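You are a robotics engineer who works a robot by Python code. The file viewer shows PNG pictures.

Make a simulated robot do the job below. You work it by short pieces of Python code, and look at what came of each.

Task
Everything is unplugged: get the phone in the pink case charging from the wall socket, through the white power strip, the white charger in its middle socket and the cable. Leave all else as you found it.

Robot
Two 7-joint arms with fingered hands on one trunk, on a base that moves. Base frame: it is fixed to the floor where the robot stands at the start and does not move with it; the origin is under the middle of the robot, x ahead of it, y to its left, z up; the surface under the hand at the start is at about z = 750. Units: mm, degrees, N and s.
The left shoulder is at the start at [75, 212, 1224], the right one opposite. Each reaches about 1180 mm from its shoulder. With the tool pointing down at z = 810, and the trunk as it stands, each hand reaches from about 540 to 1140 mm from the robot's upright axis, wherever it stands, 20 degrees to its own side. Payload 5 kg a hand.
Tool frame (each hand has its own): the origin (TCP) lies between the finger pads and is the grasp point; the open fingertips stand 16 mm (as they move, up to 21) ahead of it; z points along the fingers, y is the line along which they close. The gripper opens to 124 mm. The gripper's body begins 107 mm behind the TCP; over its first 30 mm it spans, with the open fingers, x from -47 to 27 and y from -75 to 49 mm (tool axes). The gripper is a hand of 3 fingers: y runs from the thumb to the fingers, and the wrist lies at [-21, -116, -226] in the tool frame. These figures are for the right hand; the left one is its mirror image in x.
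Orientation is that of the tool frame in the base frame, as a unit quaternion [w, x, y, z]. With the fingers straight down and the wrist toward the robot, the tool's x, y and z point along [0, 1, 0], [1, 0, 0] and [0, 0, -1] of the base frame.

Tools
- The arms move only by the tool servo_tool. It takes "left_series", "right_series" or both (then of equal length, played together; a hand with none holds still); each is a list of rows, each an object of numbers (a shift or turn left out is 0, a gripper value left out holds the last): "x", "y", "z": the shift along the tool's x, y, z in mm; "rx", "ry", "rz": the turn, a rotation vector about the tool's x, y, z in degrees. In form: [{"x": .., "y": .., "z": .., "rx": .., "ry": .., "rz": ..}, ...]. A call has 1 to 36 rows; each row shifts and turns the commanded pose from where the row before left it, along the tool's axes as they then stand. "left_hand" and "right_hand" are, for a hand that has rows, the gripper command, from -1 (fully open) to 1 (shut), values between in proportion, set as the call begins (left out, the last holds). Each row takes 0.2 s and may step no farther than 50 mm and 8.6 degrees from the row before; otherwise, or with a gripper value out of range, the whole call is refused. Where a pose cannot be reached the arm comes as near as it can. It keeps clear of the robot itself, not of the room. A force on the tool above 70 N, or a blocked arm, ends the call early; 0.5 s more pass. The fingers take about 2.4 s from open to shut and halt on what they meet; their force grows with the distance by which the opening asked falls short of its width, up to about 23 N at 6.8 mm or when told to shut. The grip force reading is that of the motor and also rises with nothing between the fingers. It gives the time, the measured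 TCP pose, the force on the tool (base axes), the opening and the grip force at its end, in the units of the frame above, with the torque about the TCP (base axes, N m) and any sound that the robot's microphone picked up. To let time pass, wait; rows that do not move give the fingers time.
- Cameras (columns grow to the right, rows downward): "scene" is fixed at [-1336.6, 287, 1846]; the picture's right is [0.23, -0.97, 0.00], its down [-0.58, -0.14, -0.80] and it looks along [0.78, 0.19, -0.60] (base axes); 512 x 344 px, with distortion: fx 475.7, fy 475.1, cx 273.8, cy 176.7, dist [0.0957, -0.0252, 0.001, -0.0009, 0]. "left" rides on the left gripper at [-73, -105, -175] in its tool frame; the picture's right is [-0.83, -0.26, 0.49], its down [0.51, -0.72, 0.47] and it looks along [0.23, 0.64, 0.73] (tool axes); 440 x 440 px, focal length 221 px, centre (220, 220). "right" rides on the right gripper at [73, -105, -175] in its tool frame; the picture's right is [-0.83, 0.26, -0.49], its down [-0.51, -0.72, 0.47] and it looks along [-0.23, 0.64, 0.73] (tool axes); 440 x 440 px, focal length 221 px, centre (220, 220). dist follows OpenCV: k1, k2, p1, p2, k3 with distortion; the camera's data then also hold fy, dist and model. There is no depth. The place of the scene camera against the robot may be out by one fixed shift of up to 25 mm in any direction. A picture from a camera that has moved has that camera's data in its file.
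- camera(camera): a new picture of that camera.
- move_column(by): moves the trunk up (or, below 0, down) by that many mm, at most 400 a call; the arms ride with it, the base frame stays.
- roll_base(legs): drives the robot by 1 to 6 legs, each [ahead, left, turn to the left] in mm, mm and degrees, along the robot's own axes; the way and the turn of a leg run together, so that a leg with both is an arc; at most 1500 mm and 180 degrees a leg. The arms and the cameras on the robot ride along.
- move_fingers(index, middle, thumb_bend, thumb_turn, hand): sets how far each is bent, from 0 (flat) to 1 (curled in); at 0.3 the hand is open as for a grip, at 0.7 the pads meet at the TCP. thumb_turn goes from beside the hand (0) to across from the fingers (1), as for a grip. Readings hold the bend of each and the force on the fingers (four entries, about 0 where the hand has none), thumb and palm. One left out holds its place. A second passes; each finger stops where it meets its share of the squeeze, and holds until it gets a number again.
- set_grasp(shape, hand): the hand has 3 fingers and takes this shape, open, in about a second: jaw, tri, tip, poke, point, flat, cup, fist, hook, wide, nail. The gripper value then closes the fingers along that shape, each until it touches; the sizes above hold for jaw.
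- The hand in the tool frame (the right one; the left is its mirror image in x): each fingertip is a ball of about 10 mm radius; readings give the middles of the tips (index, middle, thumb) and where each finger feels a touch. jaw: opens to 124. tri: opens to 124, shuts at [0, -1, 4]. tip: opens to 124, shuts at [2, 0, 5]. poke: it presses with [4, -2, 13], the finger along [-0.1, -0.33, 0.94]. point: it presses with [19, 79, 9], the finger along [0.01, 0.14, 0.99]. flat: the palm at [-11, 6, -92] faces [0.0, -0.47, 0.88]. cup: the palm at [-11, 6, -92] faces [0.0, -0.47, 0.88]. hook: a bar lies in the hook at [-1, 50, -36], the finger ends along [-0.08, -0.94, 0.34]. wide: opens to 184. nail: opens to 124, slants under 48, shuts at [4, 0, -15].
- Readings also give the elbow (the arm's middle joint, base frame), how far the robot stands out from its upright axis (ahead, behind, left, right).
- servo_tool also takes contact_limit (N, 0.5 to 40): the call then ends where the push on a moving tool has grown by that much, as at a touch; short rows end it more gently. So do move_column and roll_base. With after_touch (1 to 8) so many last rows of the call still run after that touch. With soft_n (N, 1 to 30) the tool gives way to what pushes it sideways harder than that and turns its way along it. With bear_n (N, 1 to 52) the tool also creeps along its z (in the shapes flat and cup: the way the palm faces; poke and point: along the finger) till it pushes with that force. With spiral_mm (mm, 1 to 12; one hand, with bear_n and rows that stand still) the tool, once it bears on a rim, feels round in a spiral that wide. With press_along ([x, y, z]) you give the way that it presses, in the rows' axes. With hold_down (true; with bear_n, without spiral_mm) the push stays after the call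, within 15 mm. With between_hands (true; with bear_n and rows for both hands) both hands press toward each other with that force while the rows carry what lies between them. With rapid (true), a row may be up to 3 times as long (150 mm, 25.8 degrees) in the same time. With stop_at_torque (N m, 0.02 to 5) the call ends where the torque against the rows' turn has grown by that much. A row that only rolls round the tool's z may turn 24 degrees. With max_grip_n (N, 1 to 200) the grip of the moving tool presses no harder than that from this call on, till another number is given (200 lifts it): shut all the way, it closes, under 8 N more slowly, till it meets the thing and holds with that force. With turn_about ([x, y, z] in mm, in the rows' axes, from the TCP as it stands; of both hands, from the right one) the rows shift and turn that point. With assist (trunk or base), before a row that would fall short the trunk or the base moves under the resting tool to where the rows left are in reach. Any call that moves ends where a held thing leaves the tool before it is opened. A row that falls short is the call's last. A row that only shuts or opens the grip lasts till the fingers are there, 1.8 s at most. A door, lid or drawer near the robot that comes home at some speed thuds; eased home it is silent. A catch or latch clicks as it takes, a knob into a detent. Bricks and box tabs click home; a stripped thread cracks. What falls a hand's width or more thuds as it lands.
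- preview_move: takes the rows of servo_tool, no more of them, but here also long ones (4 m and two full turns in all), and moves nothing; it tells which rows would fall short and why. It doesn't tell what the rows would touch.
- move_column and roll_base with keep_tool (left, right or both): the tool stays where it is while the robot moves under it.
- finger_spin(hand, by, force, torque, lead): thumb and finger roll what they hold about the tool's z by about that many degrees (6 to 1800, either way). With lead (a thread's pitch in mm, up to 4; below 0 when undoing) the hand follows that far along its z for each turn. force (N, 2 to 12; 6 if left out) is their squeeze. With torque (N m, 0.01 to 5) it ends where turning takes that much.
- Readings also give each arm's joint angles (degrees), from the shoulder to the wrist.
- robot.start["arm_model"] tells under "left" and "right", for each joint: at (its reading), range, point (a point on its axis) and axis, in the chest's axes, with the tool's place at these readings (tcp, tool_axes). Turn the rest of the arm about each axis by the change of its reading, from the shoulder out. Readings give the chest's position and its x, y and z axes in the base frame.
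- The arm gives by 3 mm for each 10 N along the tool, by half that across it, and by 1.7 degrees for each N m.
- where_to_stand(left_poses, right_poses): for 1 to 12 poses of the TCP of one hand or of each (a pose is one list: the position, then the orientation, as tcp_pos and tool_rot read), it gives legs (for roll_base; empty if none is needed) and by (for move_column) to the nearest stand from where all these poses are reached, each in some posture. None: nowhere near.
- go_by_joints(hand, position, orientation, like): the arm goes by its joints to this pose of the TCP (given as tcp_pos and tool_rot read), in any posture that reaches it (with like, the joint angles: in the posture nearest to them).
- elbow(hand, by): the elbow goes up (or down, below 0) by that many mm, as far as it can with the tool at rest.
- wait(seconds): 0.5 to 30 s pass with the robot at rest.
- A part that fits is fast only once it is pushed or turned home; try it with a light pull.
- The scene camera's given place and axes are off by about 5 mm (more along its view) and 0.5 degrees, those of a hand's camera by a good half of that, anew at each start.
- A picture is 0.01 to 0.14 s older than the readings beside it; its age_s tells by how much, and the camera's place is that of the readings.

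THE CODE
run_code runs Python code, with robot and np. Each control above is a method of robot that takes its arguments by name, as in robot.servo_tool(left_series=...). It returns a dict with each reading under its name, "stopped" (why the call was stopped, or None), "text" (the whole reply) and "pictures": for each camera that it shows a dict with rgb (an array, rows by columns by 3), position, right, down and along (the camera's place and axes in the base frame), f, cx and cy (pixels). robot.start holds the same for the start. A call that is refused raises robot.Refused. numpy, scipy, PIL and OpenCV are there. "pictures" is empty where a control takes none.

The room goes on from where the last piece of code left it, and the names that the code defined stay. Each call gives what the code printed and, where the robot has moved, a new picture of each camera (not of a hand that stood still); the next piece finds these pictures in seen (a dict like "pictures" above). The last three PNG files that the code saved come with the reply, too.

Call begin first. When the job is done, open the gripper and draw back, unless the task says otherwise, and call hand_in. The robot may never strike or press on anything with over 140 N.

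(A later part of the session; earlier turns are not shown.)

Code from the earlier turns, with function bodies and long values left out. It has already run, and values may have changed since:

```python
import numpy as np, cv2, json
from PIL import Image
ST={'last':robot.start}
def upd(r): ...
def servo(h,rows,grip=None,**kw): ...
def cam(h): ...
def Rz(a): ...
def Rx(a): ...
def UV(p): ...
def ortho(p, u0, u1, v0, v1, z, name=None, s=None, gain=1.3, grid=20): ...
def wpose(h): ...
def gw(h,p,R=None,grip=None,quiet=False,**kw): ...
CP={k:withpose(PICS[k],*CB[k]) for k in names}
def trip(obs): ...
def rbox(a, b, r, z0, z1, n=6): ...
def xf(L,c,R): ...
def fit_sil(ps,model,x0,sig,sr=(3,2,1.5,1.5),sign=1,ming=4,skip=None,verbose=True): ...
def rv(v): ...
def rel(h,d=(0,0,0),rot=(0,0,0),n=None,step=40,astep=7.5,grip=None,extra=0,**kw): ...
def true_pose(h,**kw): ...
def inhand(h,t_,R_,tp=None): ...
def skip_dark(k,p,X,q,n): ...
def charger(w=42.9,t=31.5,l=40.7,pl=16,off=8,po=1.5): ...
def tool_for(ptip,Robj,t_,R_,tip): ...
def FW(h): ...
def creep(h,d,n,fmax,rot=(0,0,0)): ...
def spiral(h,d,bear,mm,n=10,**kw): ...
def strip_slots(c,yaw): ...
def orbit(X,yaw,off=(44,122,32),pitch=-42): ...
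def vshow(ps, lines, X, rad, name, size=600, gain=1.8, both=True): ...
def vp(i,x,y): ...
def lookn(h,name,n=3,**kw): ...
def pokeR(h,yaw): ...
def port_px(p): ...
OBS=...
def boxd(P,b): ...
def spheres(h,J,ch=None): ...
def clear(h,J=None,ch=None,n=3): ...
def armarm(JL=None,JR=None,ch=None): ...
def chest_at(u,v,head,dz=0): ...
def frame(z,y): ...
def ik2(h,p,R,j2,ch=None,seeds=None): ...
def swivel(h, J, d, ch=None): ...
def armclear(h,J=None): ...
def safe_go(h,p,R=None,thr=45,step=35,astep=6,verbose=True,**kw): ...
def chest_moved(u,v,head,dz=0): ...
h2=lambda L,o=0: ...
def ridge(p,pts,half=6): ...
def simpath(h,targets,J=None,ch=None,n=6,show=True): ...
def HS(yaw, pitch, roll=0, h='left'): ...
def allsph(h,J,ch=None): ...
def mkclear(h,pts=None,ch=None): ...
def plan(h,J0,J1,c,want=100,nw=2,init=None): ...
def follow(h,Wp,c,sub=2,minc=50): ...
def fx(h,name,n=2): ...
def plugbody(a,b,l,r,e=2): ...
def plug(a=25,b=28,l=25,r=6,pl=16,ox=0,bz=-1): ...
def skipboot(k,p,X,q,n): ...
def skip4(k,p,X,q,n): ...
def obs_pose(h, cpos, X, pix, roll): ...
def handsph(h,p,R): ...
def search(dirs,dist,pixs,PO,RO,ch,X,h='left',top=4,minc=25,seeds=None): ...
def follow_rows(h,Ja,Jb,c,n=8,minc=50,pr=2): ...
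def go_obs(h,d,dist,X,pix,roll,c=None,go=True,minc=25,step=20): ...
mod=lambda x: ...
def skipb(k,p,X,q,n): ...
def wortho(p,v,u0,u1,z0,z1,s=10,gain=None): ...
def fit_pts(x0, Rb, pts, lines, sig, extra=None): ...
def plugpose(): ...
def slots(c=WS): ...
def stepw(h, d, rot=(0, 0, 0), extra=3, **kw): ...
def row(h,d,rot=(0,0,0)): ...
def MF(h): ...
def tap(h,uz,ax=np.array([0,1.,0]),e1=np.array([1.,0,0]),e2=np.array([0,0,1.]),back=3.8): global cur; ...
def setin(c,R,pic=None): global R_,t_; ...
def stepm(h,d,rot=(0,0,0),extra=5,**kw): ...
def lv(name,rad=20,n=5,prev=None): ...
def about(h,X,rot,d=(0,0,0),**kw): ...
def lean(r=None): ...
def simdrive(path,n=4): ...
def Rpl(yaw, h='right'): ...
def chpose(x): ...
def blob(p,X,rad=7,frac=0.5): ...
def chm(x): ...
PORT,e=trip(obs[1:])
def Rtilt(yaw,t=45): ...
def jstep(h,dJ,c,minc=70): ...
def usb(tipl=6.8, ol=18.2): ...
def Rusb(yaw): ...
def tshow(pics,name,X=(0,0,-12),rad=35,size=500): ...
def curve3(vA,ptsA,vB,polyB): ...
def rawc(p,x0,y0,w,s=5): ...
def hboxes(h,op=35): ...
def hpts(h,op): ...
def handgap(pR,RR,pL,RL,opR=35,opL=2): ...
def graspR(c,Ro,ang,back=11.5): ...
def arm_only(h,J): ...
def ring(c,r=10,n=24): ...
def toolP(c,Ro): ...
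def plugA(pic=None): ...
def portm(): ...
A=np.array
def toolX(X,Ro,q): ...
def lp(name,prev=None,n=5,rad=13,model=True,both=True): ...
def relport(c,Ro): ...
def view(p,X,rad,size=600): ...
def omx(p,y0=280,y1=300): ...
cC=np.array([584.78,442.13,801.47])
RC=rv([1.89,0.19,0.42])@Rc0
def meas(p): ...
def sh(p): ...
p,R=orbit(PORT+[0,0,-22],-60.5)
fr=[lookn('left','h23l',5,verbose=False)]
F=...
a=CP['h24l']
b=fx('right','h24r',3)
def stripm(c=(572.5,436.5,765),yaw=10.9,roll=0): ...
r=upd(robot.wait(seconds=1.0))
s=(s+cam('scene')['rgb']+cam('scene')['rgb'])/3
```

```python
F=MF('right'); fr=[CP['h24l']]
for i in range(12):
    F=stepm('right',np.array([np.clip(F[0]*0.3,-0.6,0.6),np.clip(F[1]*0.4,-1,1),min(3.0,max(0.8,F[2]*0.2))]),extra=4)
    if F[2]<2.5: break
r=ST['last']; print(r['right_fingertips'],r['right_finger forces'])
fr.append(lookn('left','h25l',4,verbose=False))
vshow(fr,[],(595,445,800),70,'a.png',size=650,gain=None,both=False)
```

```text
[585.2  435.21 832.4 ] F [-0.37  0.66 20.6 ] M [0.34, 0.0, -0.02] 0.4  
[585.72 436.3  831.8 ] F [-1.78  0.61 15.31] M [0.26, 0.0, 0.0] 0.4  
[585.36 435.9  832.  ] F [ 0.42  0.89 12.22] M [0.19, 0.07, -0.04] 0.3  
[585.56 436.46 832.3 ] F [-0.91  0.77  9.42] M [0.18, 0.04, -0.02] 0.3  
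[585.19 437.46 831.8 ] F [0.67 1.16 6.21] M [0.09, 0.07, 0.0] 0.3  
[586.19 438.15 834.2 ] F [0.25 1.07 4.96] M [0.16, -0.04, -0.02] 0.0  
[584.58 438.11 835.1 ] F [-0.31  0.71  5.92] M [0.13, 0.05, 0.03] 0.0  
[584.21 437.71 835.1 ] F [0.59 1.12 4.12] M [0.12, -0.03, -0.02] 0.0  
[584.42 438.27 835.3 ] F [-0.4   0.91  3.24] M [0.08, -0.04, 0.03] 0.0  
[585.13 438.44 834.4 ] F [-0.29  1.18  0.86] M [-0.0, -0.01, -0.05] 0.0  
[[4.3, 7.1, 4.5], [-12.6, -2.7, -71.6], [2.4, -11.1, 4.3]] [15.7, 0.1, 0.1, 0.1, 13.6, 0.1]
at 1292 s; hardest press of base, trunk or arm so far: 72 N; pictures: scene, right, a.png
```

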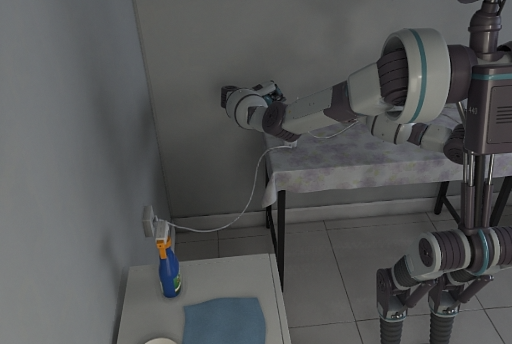

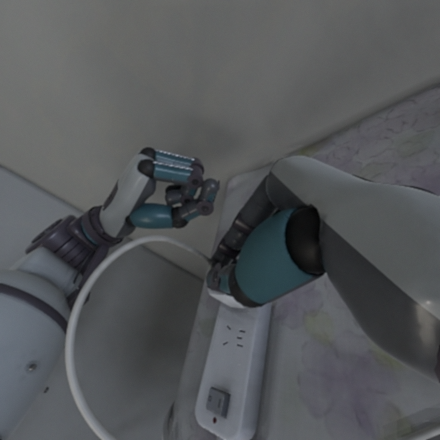

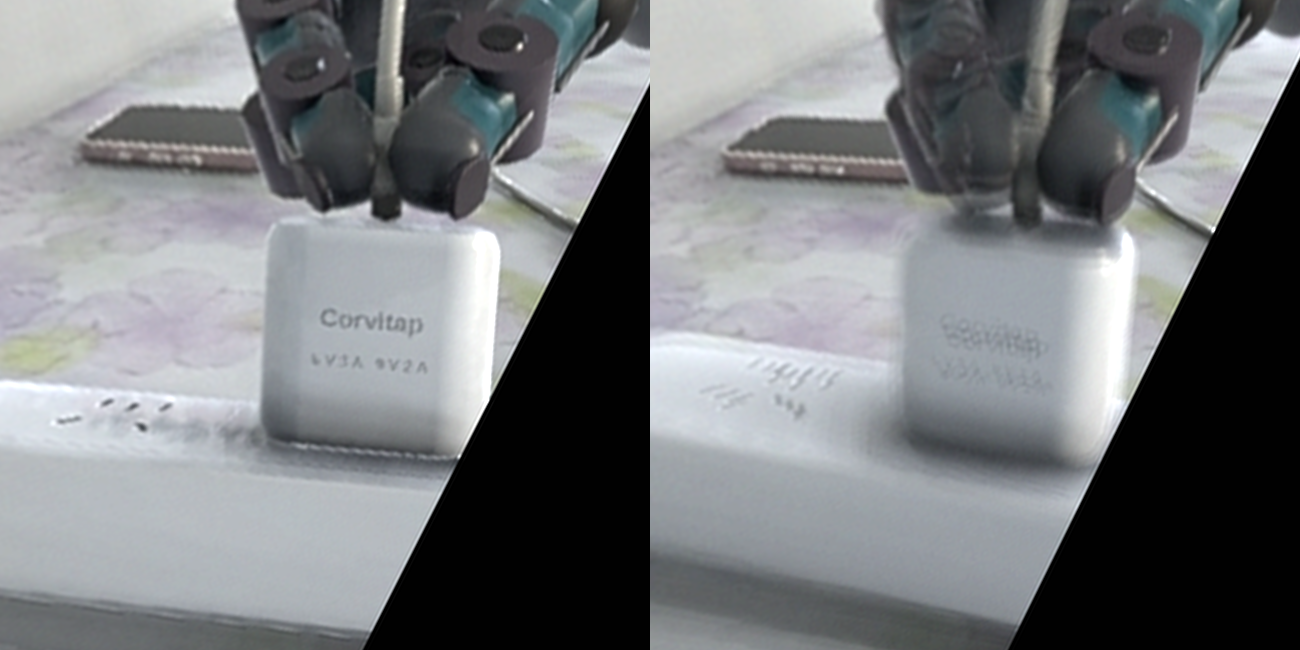

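```python
r=upd(robot.wait(seconds=0.6)); print(MF('right'),r['right_fingertips'],r['right_finger forces'],wpose('right')[0])
a=lookn('left','h26l',3,verbose=False); b=lookn('right','h26r',3)
vshow([a],xf(charger(po=2.9)[:2],cC,RC)+stripm(),(600,445,795),90,'a.png',size=750,gain=None,both=False)
ortho(b,380,700,340,600,778,name='b.png',s=3,gain=1.5,grid=20)
s=cam('scene')['rgb'].astype(np.float32); s=(s+cam('scene')['rgb'])/2
Image.fromarray(np.clip(cv2.resize(s[70:250,130:360],None,fx=4,fy=4,interpolation=cv2.INTER_CUBIC)*1.7,0,255).astype(np.uint8)).save('c.png')
```

```text
[0.5  0.95 1.37] [[4.3, 7.1, 4.5], [-12.6, -2.7, -71.6], [0.6, -12.9, 4.8]] [20.9, 0.0, 0.1, 0.0, 20.5, 0.0] [585.09 438.35 834.1 ]
reg n 39 med 0.07 d [1.02, 0.2, 0.33, 0.02, -0.05, -0.04]
at 1293 s; hardest press of base, trunk or arm so far: 72 N; pictures: scene, a.png, b.png, c.png
```

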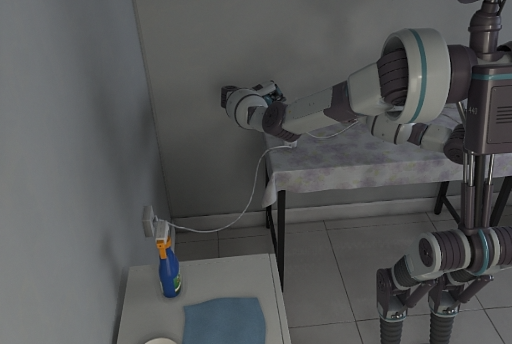

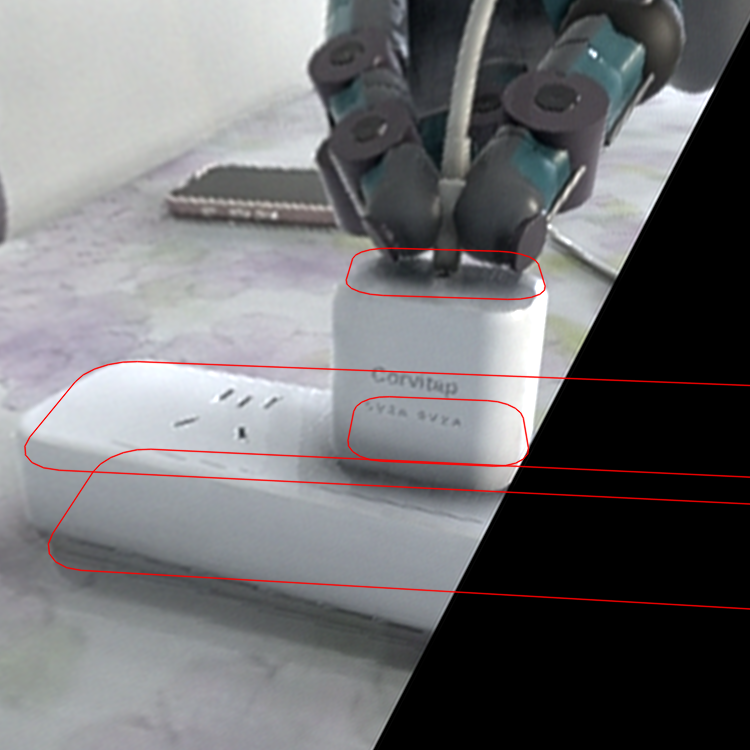

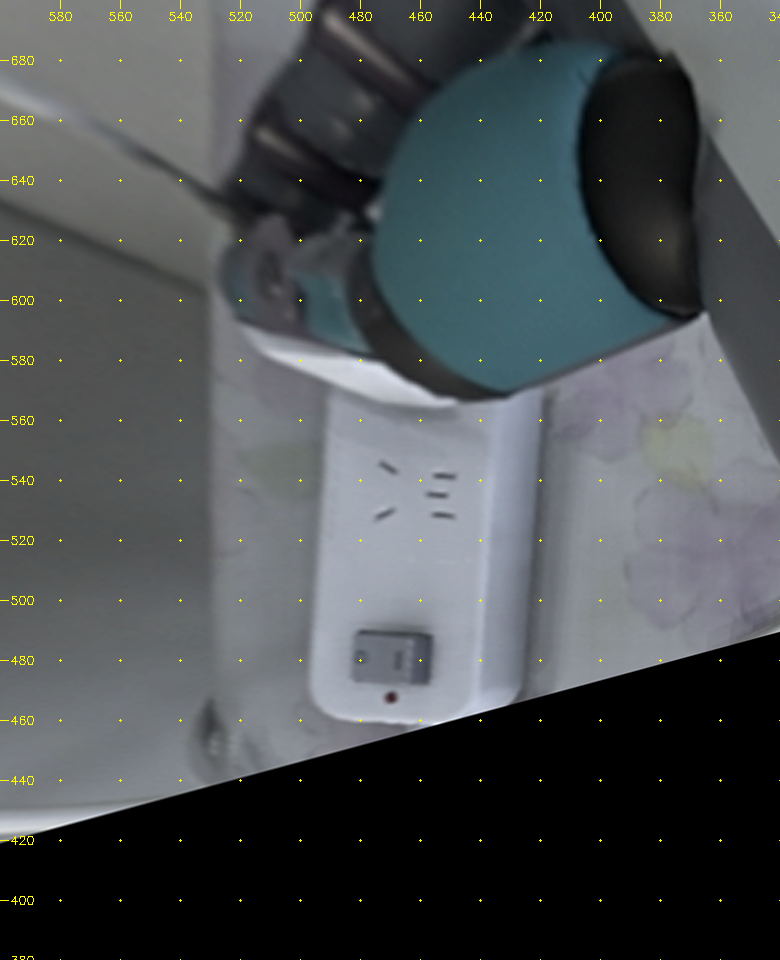

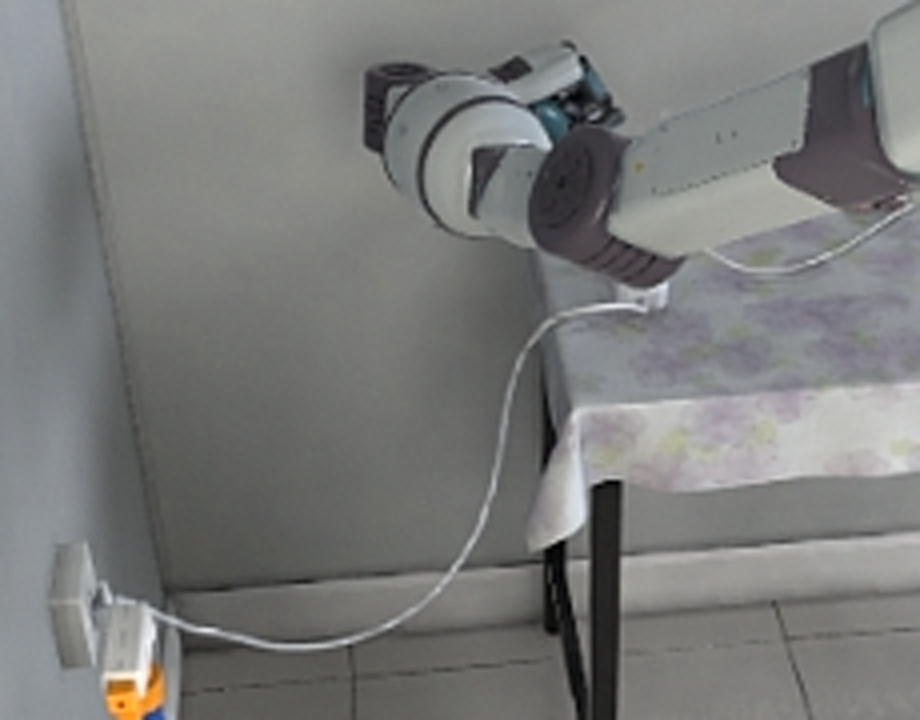

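```python
fr=[CP['h26l']]; F=MF('right')
for i in range(10):
    F=stepm('right',np.array([np.clip(F[0]*0.3,-0.6,0.6),2.2,np.clip((F[2]-1.5)*0.4,-0.8,0.8)]),extra=4)
    if i%3==2: fr.append(lookn('left','h27l',2,verbose=False))
    if F[1]<-0.1: break
fr.append(lookn('left','h27l',3,verbose=False)); b=lookn('right','h27r',3)
vshow(fr[:1]+fr[1:][-2:],[],(600,455,795),80,'a.png',size=550,gain=None,both=False)
ortho(b,420,700,380,580,780,name='b.png',s=3,gain=1.5,grid=20)
```

```text
[583.69 440.89 834.7 ] F [0.2  1.15 1.69] M [-0.0, -0.03, -0.04] 0.0  
[585.18 443.75 834.4 ] F [0.07 0.87 1.41] M [-0.1, -0.07, -0.04] 0.0  
[585.72 445.48 833.3 ] F [-0.29  0.47 -0.53] M [-0.01, -0.01, 0.02] 0.0  
[586.12 447.99 833.5 ] F [ 0.05 -0.35  0.91] M [0.01, -0.03, -0.04] 0.0  
reg n 40 med 0.08 d [0.53, 0.09, 0.18, 0.02, -0.03, -0.03]
at 1297 s; hardest press of base, trunk or arm so far: 72 N; pictures: scene, right, a.png, b.png
```

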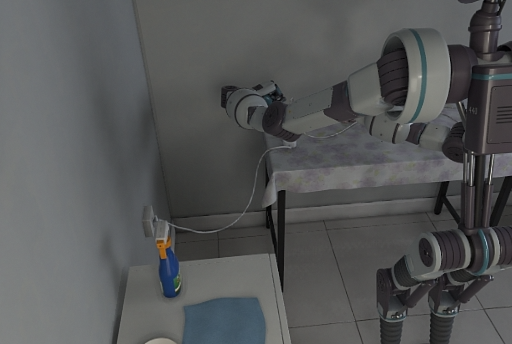

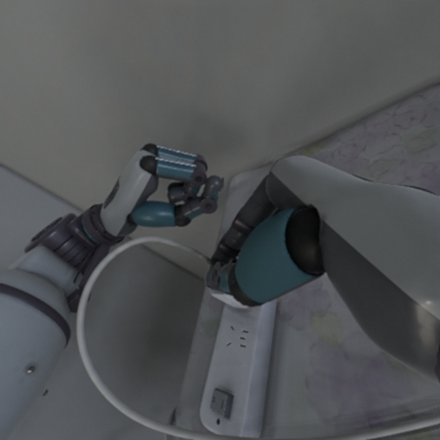

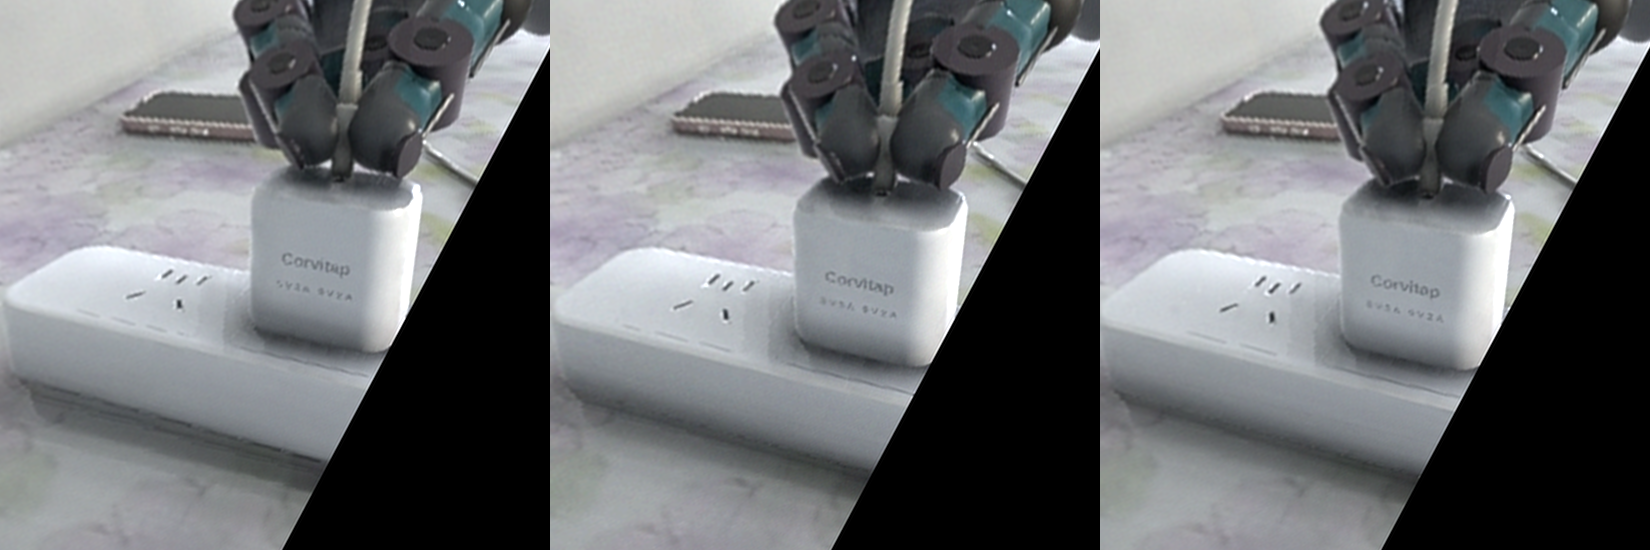

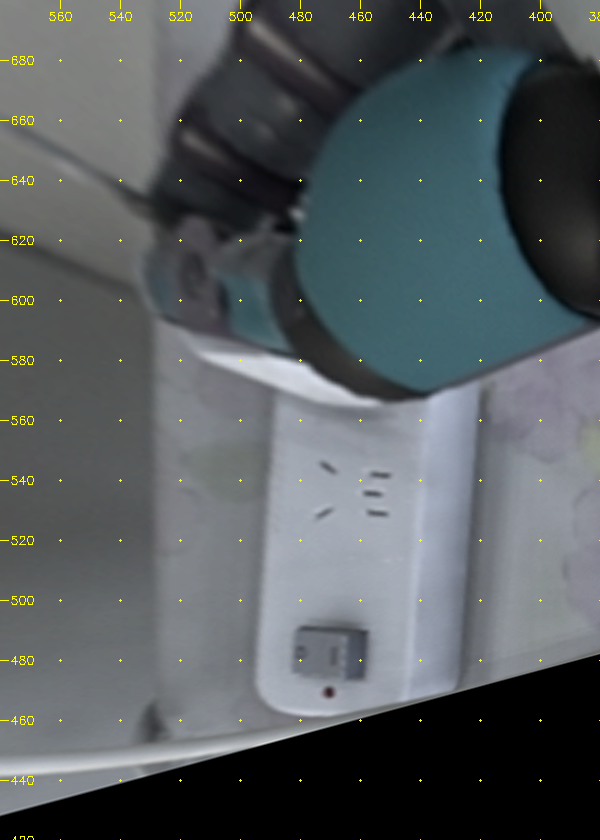

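```python
r=servo('right',[{}]*4,0.72); print(r['right_width'],FW('right'),r.get('sound',''))
a=lookn('left','h28l',1,verbose=False); b0=fx('right','h28r',1)
r=upd(robot.wait(seconds=1.5))
a2=lookn('left','h29l',4,verbose=False); b=fx('right','h29r',2)
vshow([a,a2],[],(595,455,800),70,'a.png',size=550,gain=None,both=False)
vshow([a2],[],(586,450,832),22,'b.png',size=600,gain=None,both=False)
Image.fromarray(np.hstack([ortho(q,440,600,400,540,780,s=3.5,gain=1.5,grid=20) for q in (b0,b)])).save('c.png')
```

```text
17.0 [ 0.83 -0.63  1.  ]
at 1301 s; hardest press of base, trunk or arm so far: 72 N; pictures: scene, right, a.png, b.png, c.png
```

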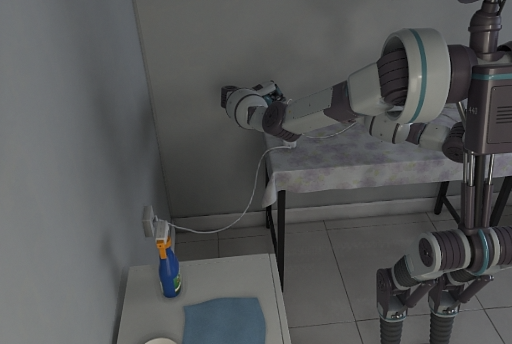

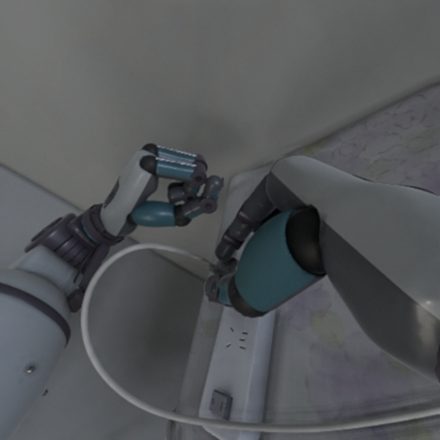

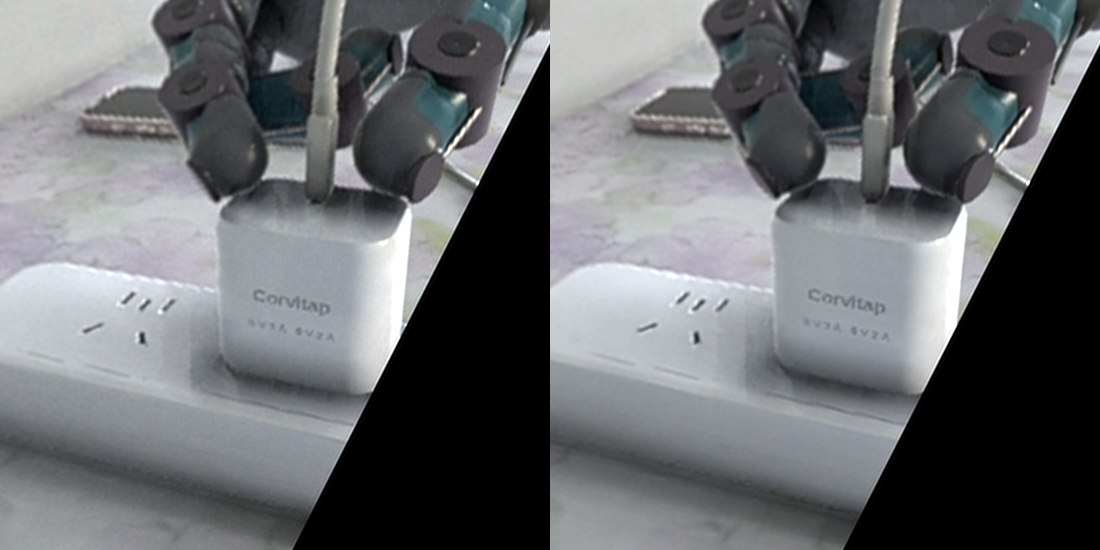

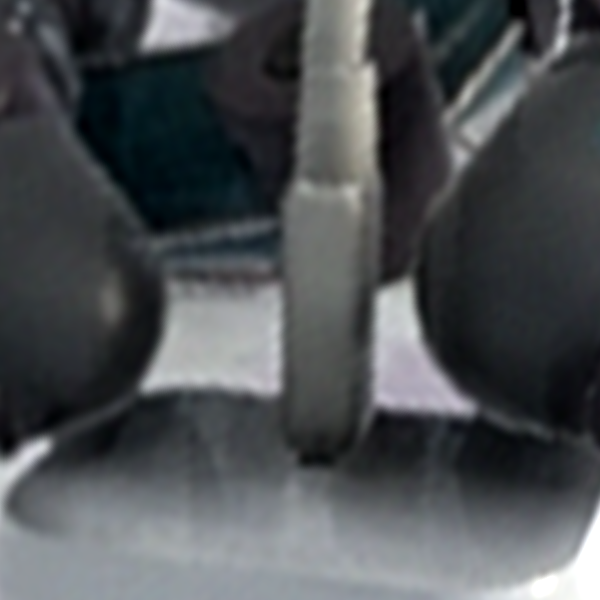

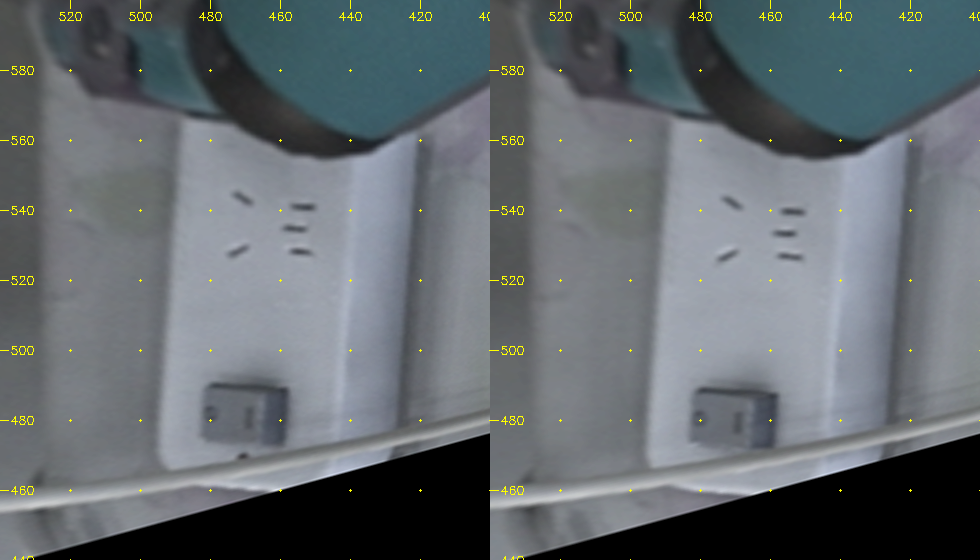

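```python
r=rel('right',(0,-4,5),step=3); r=rel('right',(3,-35,12),step=10,extra=2); print(FW('right'),clear('right'))
seq=[]
for i in range(3):
    seq.append((ST['last']['clock'],fx('left','h30l',1),fx('right','h30r',1))); r=upd(robot.wait(seconds=2.5))
print([s[0] for s in seq])
Image.fromarray(np.hstack([ortho(s[2],440,620,400,520,780,s=4,gain=1.5,grid=20) for s in seq])).save('c.png')
vshow([s[1] for s in seq],[],(595,455,800),70,'a.png',size=500,gain=None,both=False)
```

```text
[-0.48 -0.14  0.1 ] [(79, 'table', 'hand'), (88, 'strip', 'hand'), (90, 'charger', 'hand')]
[1303.0, 1305.5, 1308.0]
at 1311 s; hardest press of base, trunk or arm so far: 72 N; pictures: scene, right, c.png, a.png
```

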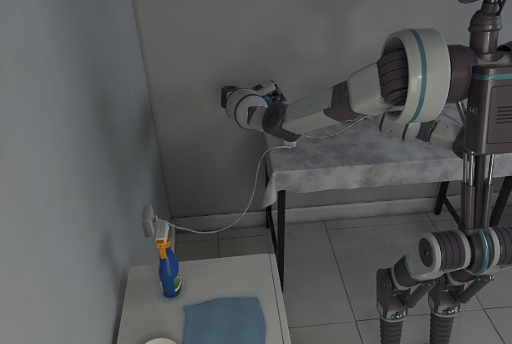

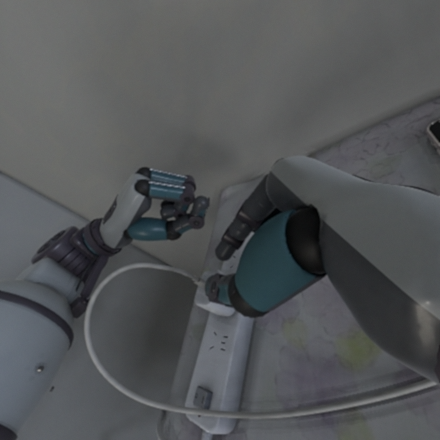

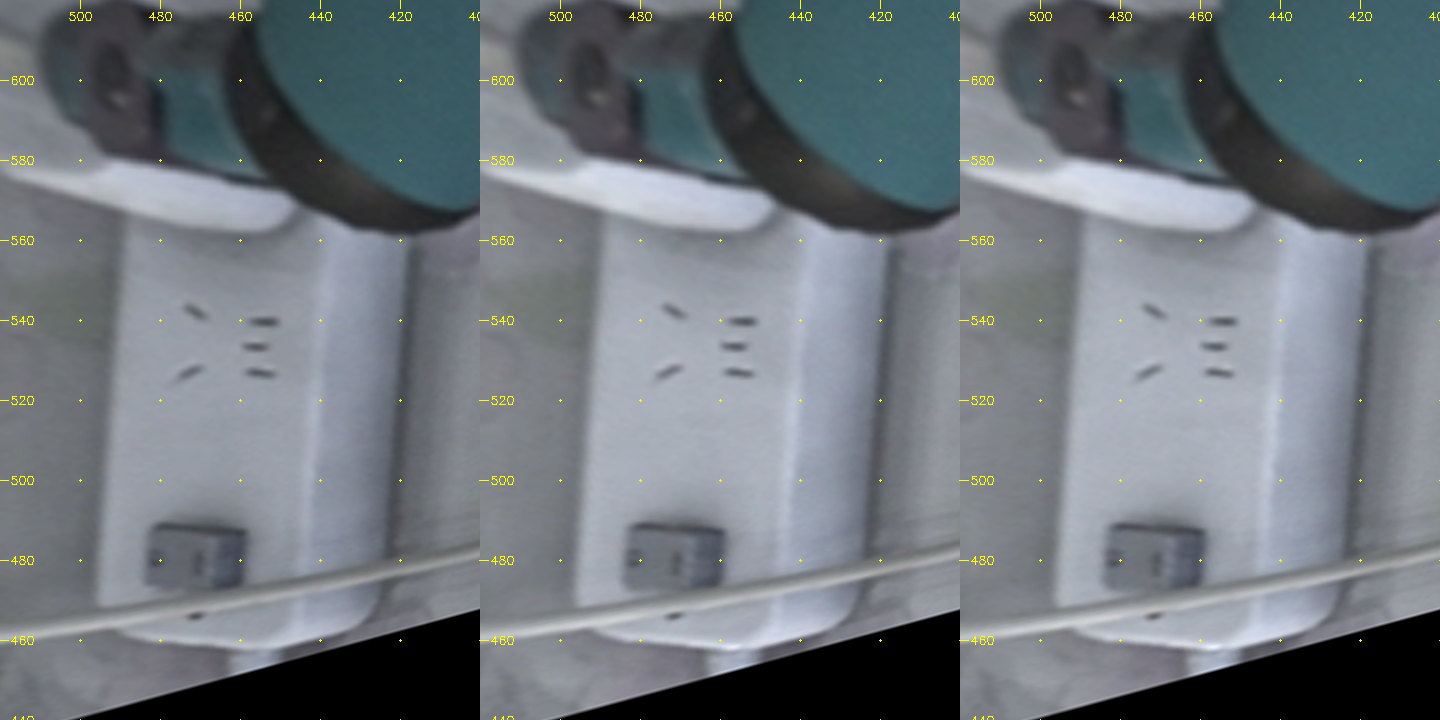

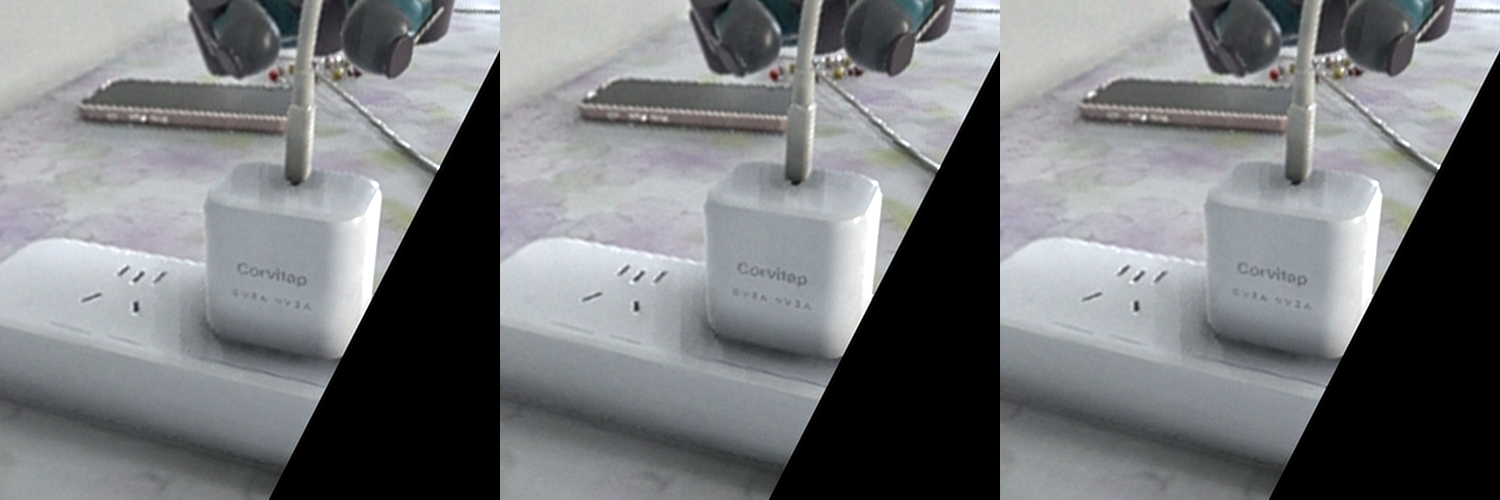

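```python
p,R=wpose('right')
ok=safe_go('right',(620,330,900),None,thr=60,step=15,verbose=False)
ok=ok and safe_go('right',(620,120,960),Rtilt(10,35),thr=60,step=25,astep=4)
Xc=np.array([585,452,812.]); views=[]
for i,(yaw,dz) in enumerate(((-68,-16),(-40,-16),(-15,-10))):
    p,R=orbit(Xc+[0,0,dz+10],yaw,off=(48,118,32)); ok=safe_go('left',p,R,thr=60,step=20,astep=5,verbose=False); print(ok,clear('left'))
    if not ok: break
    views.append(lookn('left','i%d'%i,6))
vshow(views,[],(585,452,812),42,'a.png',size=600,gain=None,both=False)
```

```text
right uvz [619.45 121.07 960.1 ] F [-0.85 -0.    0.1 ] M [-0.01, -0.01, 0.01] w 19.2 g 0.2 stop: None
    err [-0.55  1.07  0.1 ] [ 0.39 -0.03 -0.13] J [71.2, 33.1, -57.4, 101.4, 51.6, -54.1, 59.3] elbow [ 259.89 -386.75 1051.6 ]
    clear [(173, 'bwall', 'hand'), (230, 'table', 'elbow'), (389, 'strip', 'hand')] worst arm 136 arm-arm (299, 'upper', 'upper')
True [(102, 'strip', 'hand'), (107, 'bwall', 'hand'), (109, 'charger', 'hand')]
reg n 155 med 0.22 d [-0.07, 1.47, 0.61, 0.38, 0.32, -0.0]
True [(114, 'charger', 'hand'), (118, 'strip', 'hand'), (119, 'table', 'hand')]
reg n 129 med 0.19 d [-0.49, 1.45, 1.84, 0.3, 0.26, 0.15]
True [(106, 'strip', 'cam'), (119, 'charger', 'hand'), (123, 'table', 'hand')]
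reg n 94 med 0.23 d [-0.4, 0.12, 1.88, 0.12, 0.03, 0.16]
at 1328 s; hardest press of base, trunk or arm so far: 72 N; pictures: scene, right, left, a.png
```

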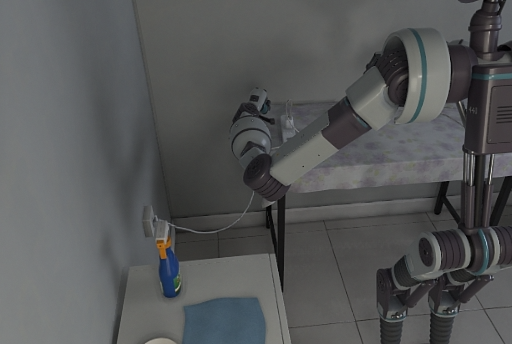

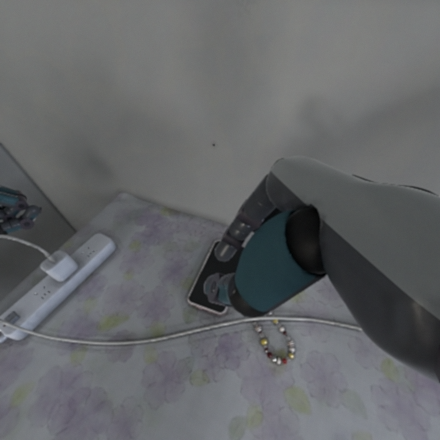

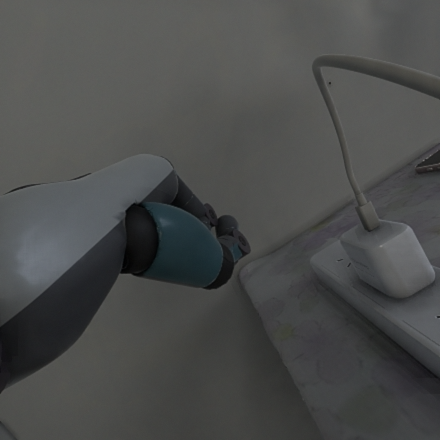

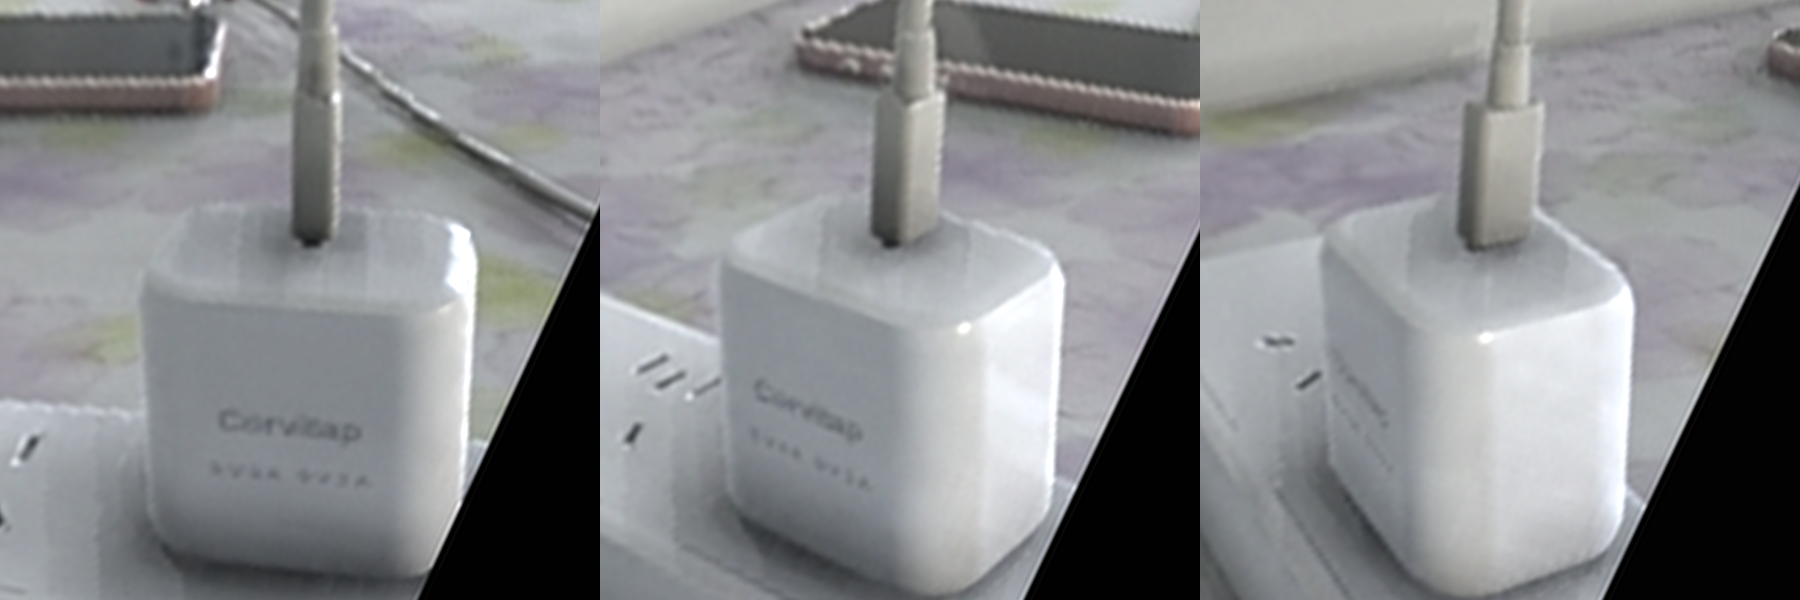

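```python
Rc0=Rz(-4.5)@np.array([[1,0,0],[0,-1,0],[0,0,-1.]])
vs=ST['vs']; Xp,e=trip([vp(0,313,246),vp(1,290,246),vp(2,274,247)]); Xb,e2=trip([vp(0,318,33),vp(1,317,36),vp(2,312,46)]); print(Xp,e,Xb,e2)
x=fit_sil(views,chm,[Xp[0],Xp[1]-1.2,801.3,0,0,0],[3,3,2,4,4,5],sign=0,sr=(5,3,2,1.5,1.5))
cC,RC=chpose(x); print('top centre',cC+RC@[0,0,-20.35],'blade root',cC+RC@[0,8,20.35],'port',cC+RC@[0,2.9,-20.35])
vshow(views,xf(charger(po=2.9),cC,RC),(585,452,806),42,'a.png',size=500,gain=None,both=False)
b=lookn('right','i3r',4); ortho(b,400,820,0,580,752,name='b.png',s=2,gain=1.5,grid=50)
```

```text
[582.84 457.51 822.87] [0.2, 0.2, 0.3] [582.66 451.61 849.95] [0.4, 0.2, 0.6]
n [128, 154, 162] med px 0.2 [582.64, 458.37, 802.24, 1.14, 0.64, 0.58]
top centre [582.87 457.96 822.58] blade root [581.86 450.79 781.74] port [582.68 455.07 822.53]
reg n 60 med 0.09 d [-0.4, -1.04, -0.03, -0.03, 0.01, 0.09]
at 1328 s; hardest press of base, trunk or arm so far: 72 N; pictures: a.png, b.png
```

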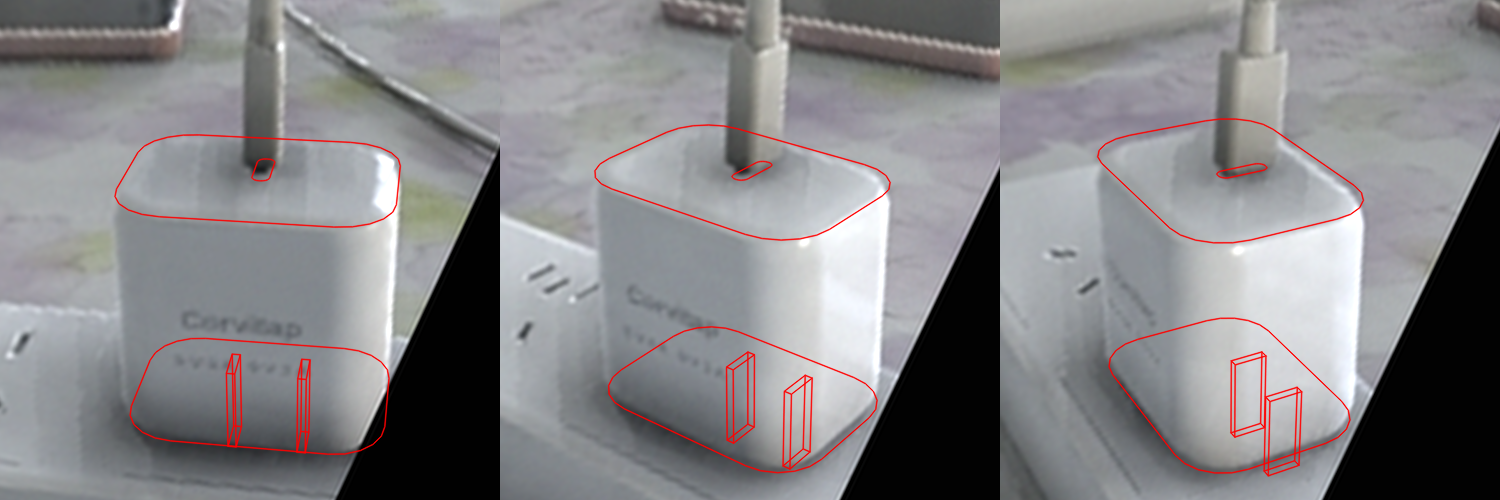

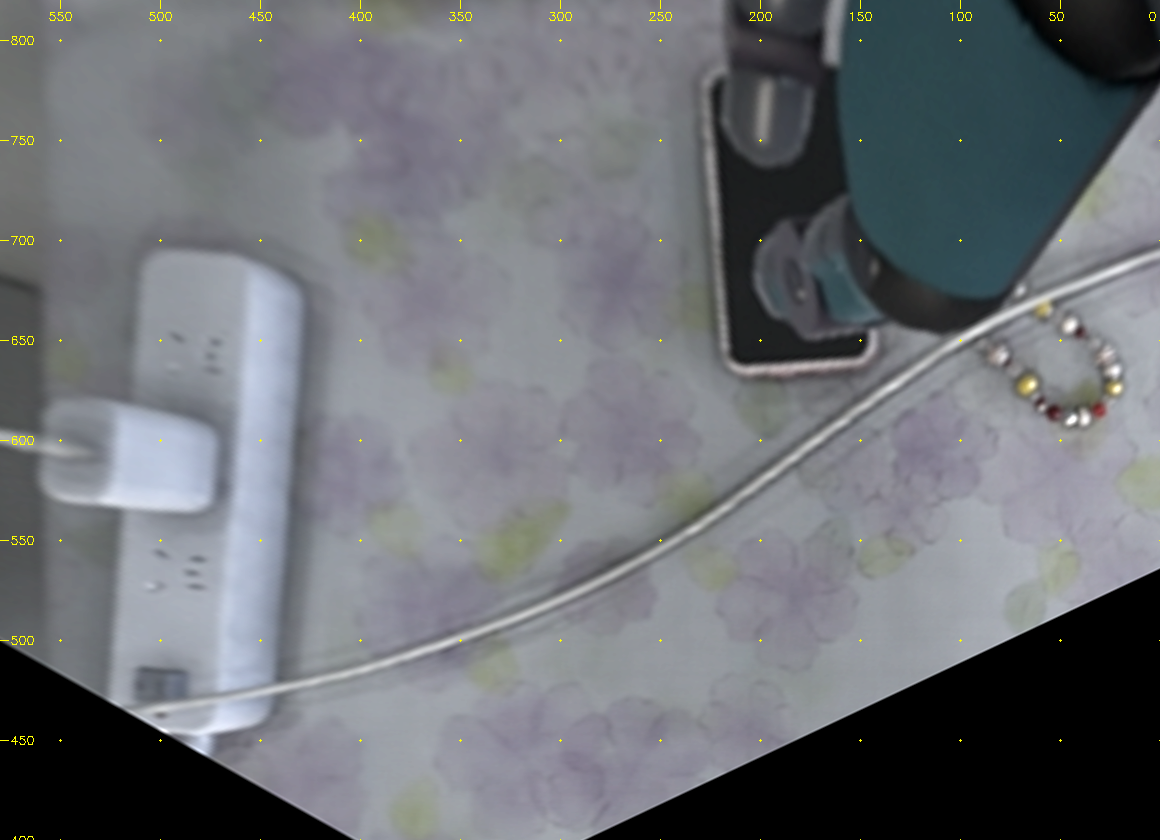

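```python
OBS['strip']=([455,415,750],[690,500,783]); OBS['charger']=([558,438,750],[608,478,850])
def RLside(yaw,t=65):
    y=Rz(yaw)@A([1.,0,0]); z=Rz(yaw)@A([0,-np.sin(np.radians(t)),-np.cos(np.radians(t))]); return np.c_[np.cross(y,z),y,z]
RLg=RLside(-4); pLg=A([582.6,458.4+2.0,809.5]); print(RLg)
for k,v in dict(index=[-8.5,30,4.5],middle=[16,30,5],thumb=[0,-31,3]).items(): print(k,pLg+RLg@A(v)-cC)
simpath('left',[(pLg-RLg[:,2]*110+[0,0,20],RLg),(pLg-RLg[:,2]*50,RLg),(pLg,RLg),(A([584,422,809.]),RLside(10))])
ok=safe_go('left',pLg-RLg[:,2]*110+[0,0,25],RLg,thr=60,step=20,astep=5)
r=upd(robot.set_grasp(shape='jaw',hand='left')); r=servo('left',[{}]*5,-0.12,max_grip_n=200); print(r['left_fingertips'],r['left_width'])
ok=safe_go('left',pLg-RLg[:,2]*45,RLg,thr=55,step=15,astep=5,contact_limit=4)
a=lookn('left','i4',3); vshow([a],xf(charger(po=2.9)[:2],cC,RC),(585,470,815),80,'a.png',size=700,gain=None,both=False); print(lean())
```

```text
[[ 0.03  1.   -0.06]
 [ 0.42 -0.07 -0.9 ]
 [-0.91  0.   -0.42]]
index [29.35 -7.71 13.06]
middle [30.04  2.16 -9.35]
thumb [-31.16   1.48   5.99]
[589.55 559.85 875.99] [ 45.  52. -18.  59. 127. -67. -17.] err 0.0 elb [  77.  643. 1040.] worst (108, 'charger', 'hand')
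[585.76 505.61 830.63] [ 41.  49. -19.  62. 126. -62. -18.] err 0.0 elb [  67.  626. 1012.] worst (83, 'table', 'hand')
[582.6 460.4 809.5] [ 39.  47. -19.  66. 125. -57. -17.] err 0.0 elb [ 58. 616. 997.] worst (46, 'charger', 'hand')
[584. 422. 809.] [ 29.  49. -19.  82. 121. -34.  -6.] err 0.0 elb [  3. 628. 990.] worst (3, 'charger', 'hand')
left uvz [590.79 560.1  883.  ] F [-0.6   0.12  0.2 ] M [-0.01, -0.01, 0.01] w 0.1 g 0.0 stop: None
    err [1.23 0.25 2.01] [-0.31 -0.17  0.03] J [44.9, 52.2, -18.0, 59.3, 127.4, -67.1, -16.6] elbow [  75.54  644.06 1040.8 ]
    clear [(153, 'table', 'hand'), (158, 'charger', 'hand'), (172, 'strip', 'hand')] worst arm 159 arm-arm (299, 'upper', 'upper')
[[-9.0, 44.6, 4.5], [16.2, 43.9, 4.8], [0.0, -45.1, 5.2]] 68.8
left uvz [584.35 502.63 827.8 ] F [1.05 0.25 0.8 ] M [0.0, 0.01, 0.03] w 68.8 g 0.1 stop: None
    err [-1.09  1.55 -0.72] [-0.04 -0.11  0.07] J [41.0, 48.9, -19.0, 62.9, 126.5, -61.3, -18.2] elbow [  63.99  627.34 1011.2 ]
    clear [(78, 'table', 'hand'), (88, 'charger', 'hand'), (94, 'strip', 'hand')] worst arm 146 arm-arm (299, 'upper', 'upper')
reg n 75 med 0.24 d [-0.15, 0.39, 0.0, 0.02, 0.02, 0.03]
['hardest press of base, trunk or arm so far: 72 N']
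at 1343 s; hardest press of base, trunk or arm so far: 72 N; pictures: scene, left, a.png
```

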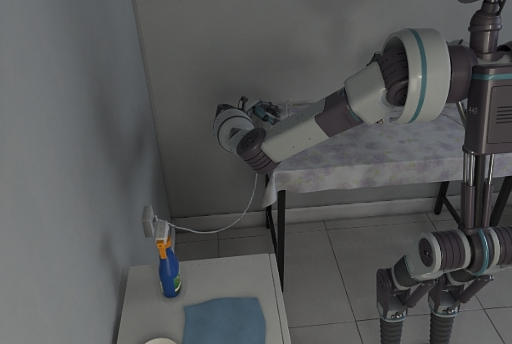

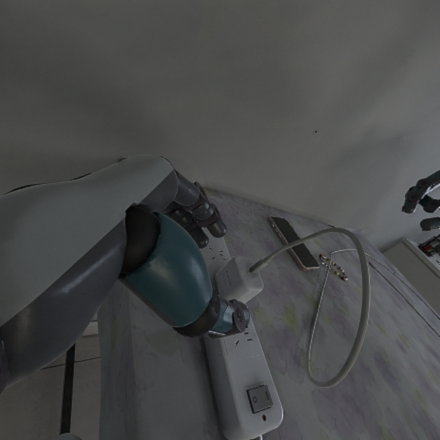

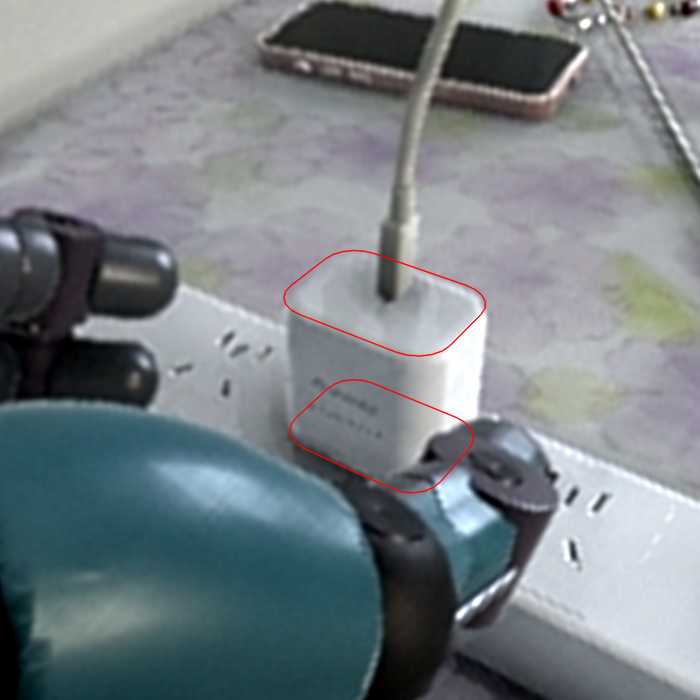

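```python
pLg=A([582.9,462.0,808.8])
r=gw('left',pLg-RLg[:,2]*12,RLg,step=8,contact_limit=3)
r=gw('left',pLg,RLg,step=4,contact_limit=3); F=stepm('left',(0,0,0),extra=2)
t,Q=true_pose('left'); print(t-pLg)
if np.abs(t-pLg).max()>1.2: F=stepm('left',pLg-t,extra=3)
r=servo('left',[{}]*3,0.22); print(r['left_width'],FW('left'))
r=servo('left',[{}]*8,1.0,max_grip_n=18); print(r['left_width'],r['left_fingertips'],r['left_finger forces'],r.get('left_touch'),MF('left'),UV(r['left_moment']))
a=lookn('left','i5',3); vshow([ST['picleft'],a],xf(charger(po=2.9)[:2],cC,RC),(585,460,815),60,'a.png',size=600,gain=None,both=False); print(lean())
```

```text
left uvz [584.25 471.95 815.1 ] F [0.48 0.14 0.1 ] M [0.02, 0.0, -0.02] w 68.8 g 0.0 stop: None
    err [ 0.59 -0.9   1.23] [-0.1   0.46  0.01] J [40.1, 48.2, -20.7, 65.6, 126.2, -58.0, -17.1] elbow [  60.11  619.5  1003.3 ]
left uvz [583.4  461.91 808.2 ] F [0.77 1.21 0.2 ] M [-0.0, -0.01, 0.0] w 68.8 g 0.0 stop: None
    err [ 0.5  -0.09 -0.6 ] [-0.09 -0.03  0.02] J [39.3, 47.5, -20.5, 66.3, 125.9, -57.1, -17.7] elbow [ 58.4 619.5 997.2]
[583.62 461.94 808.2 ] F [-0.14 -0.04  0.18] M [0.02, 0.03, -0.02] 68.8  
[-0.05  0.16 -0.1 ]
48.5 [-0.15 -0.69 -0.1 ]
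39.5 [[-8.3, 29.3, 3.3], [15.4, 29.5, 4.6], [0.4, -28.7, 2.9]] [9.7, 6.5, 0.0, 0.1, 16.0, 0.0] [[-8.2, 21.5, 4.1], [16.2, 22.4, 4.0], [0.0, -20.5, 3.5]] [ 0.31 -0.32  0.01] [-0.02 -0.07 -0.03]
reg n 124 med 0.23 d [0.23, 0.08, 0.04, 0.06, 0.01, -0.08]
['hardest press of base, trunk or arm so far: 72 N']
at 1351 s; hardest press of base, trunk or arm so far: 72 N; pictures: scene, left, a.png
```

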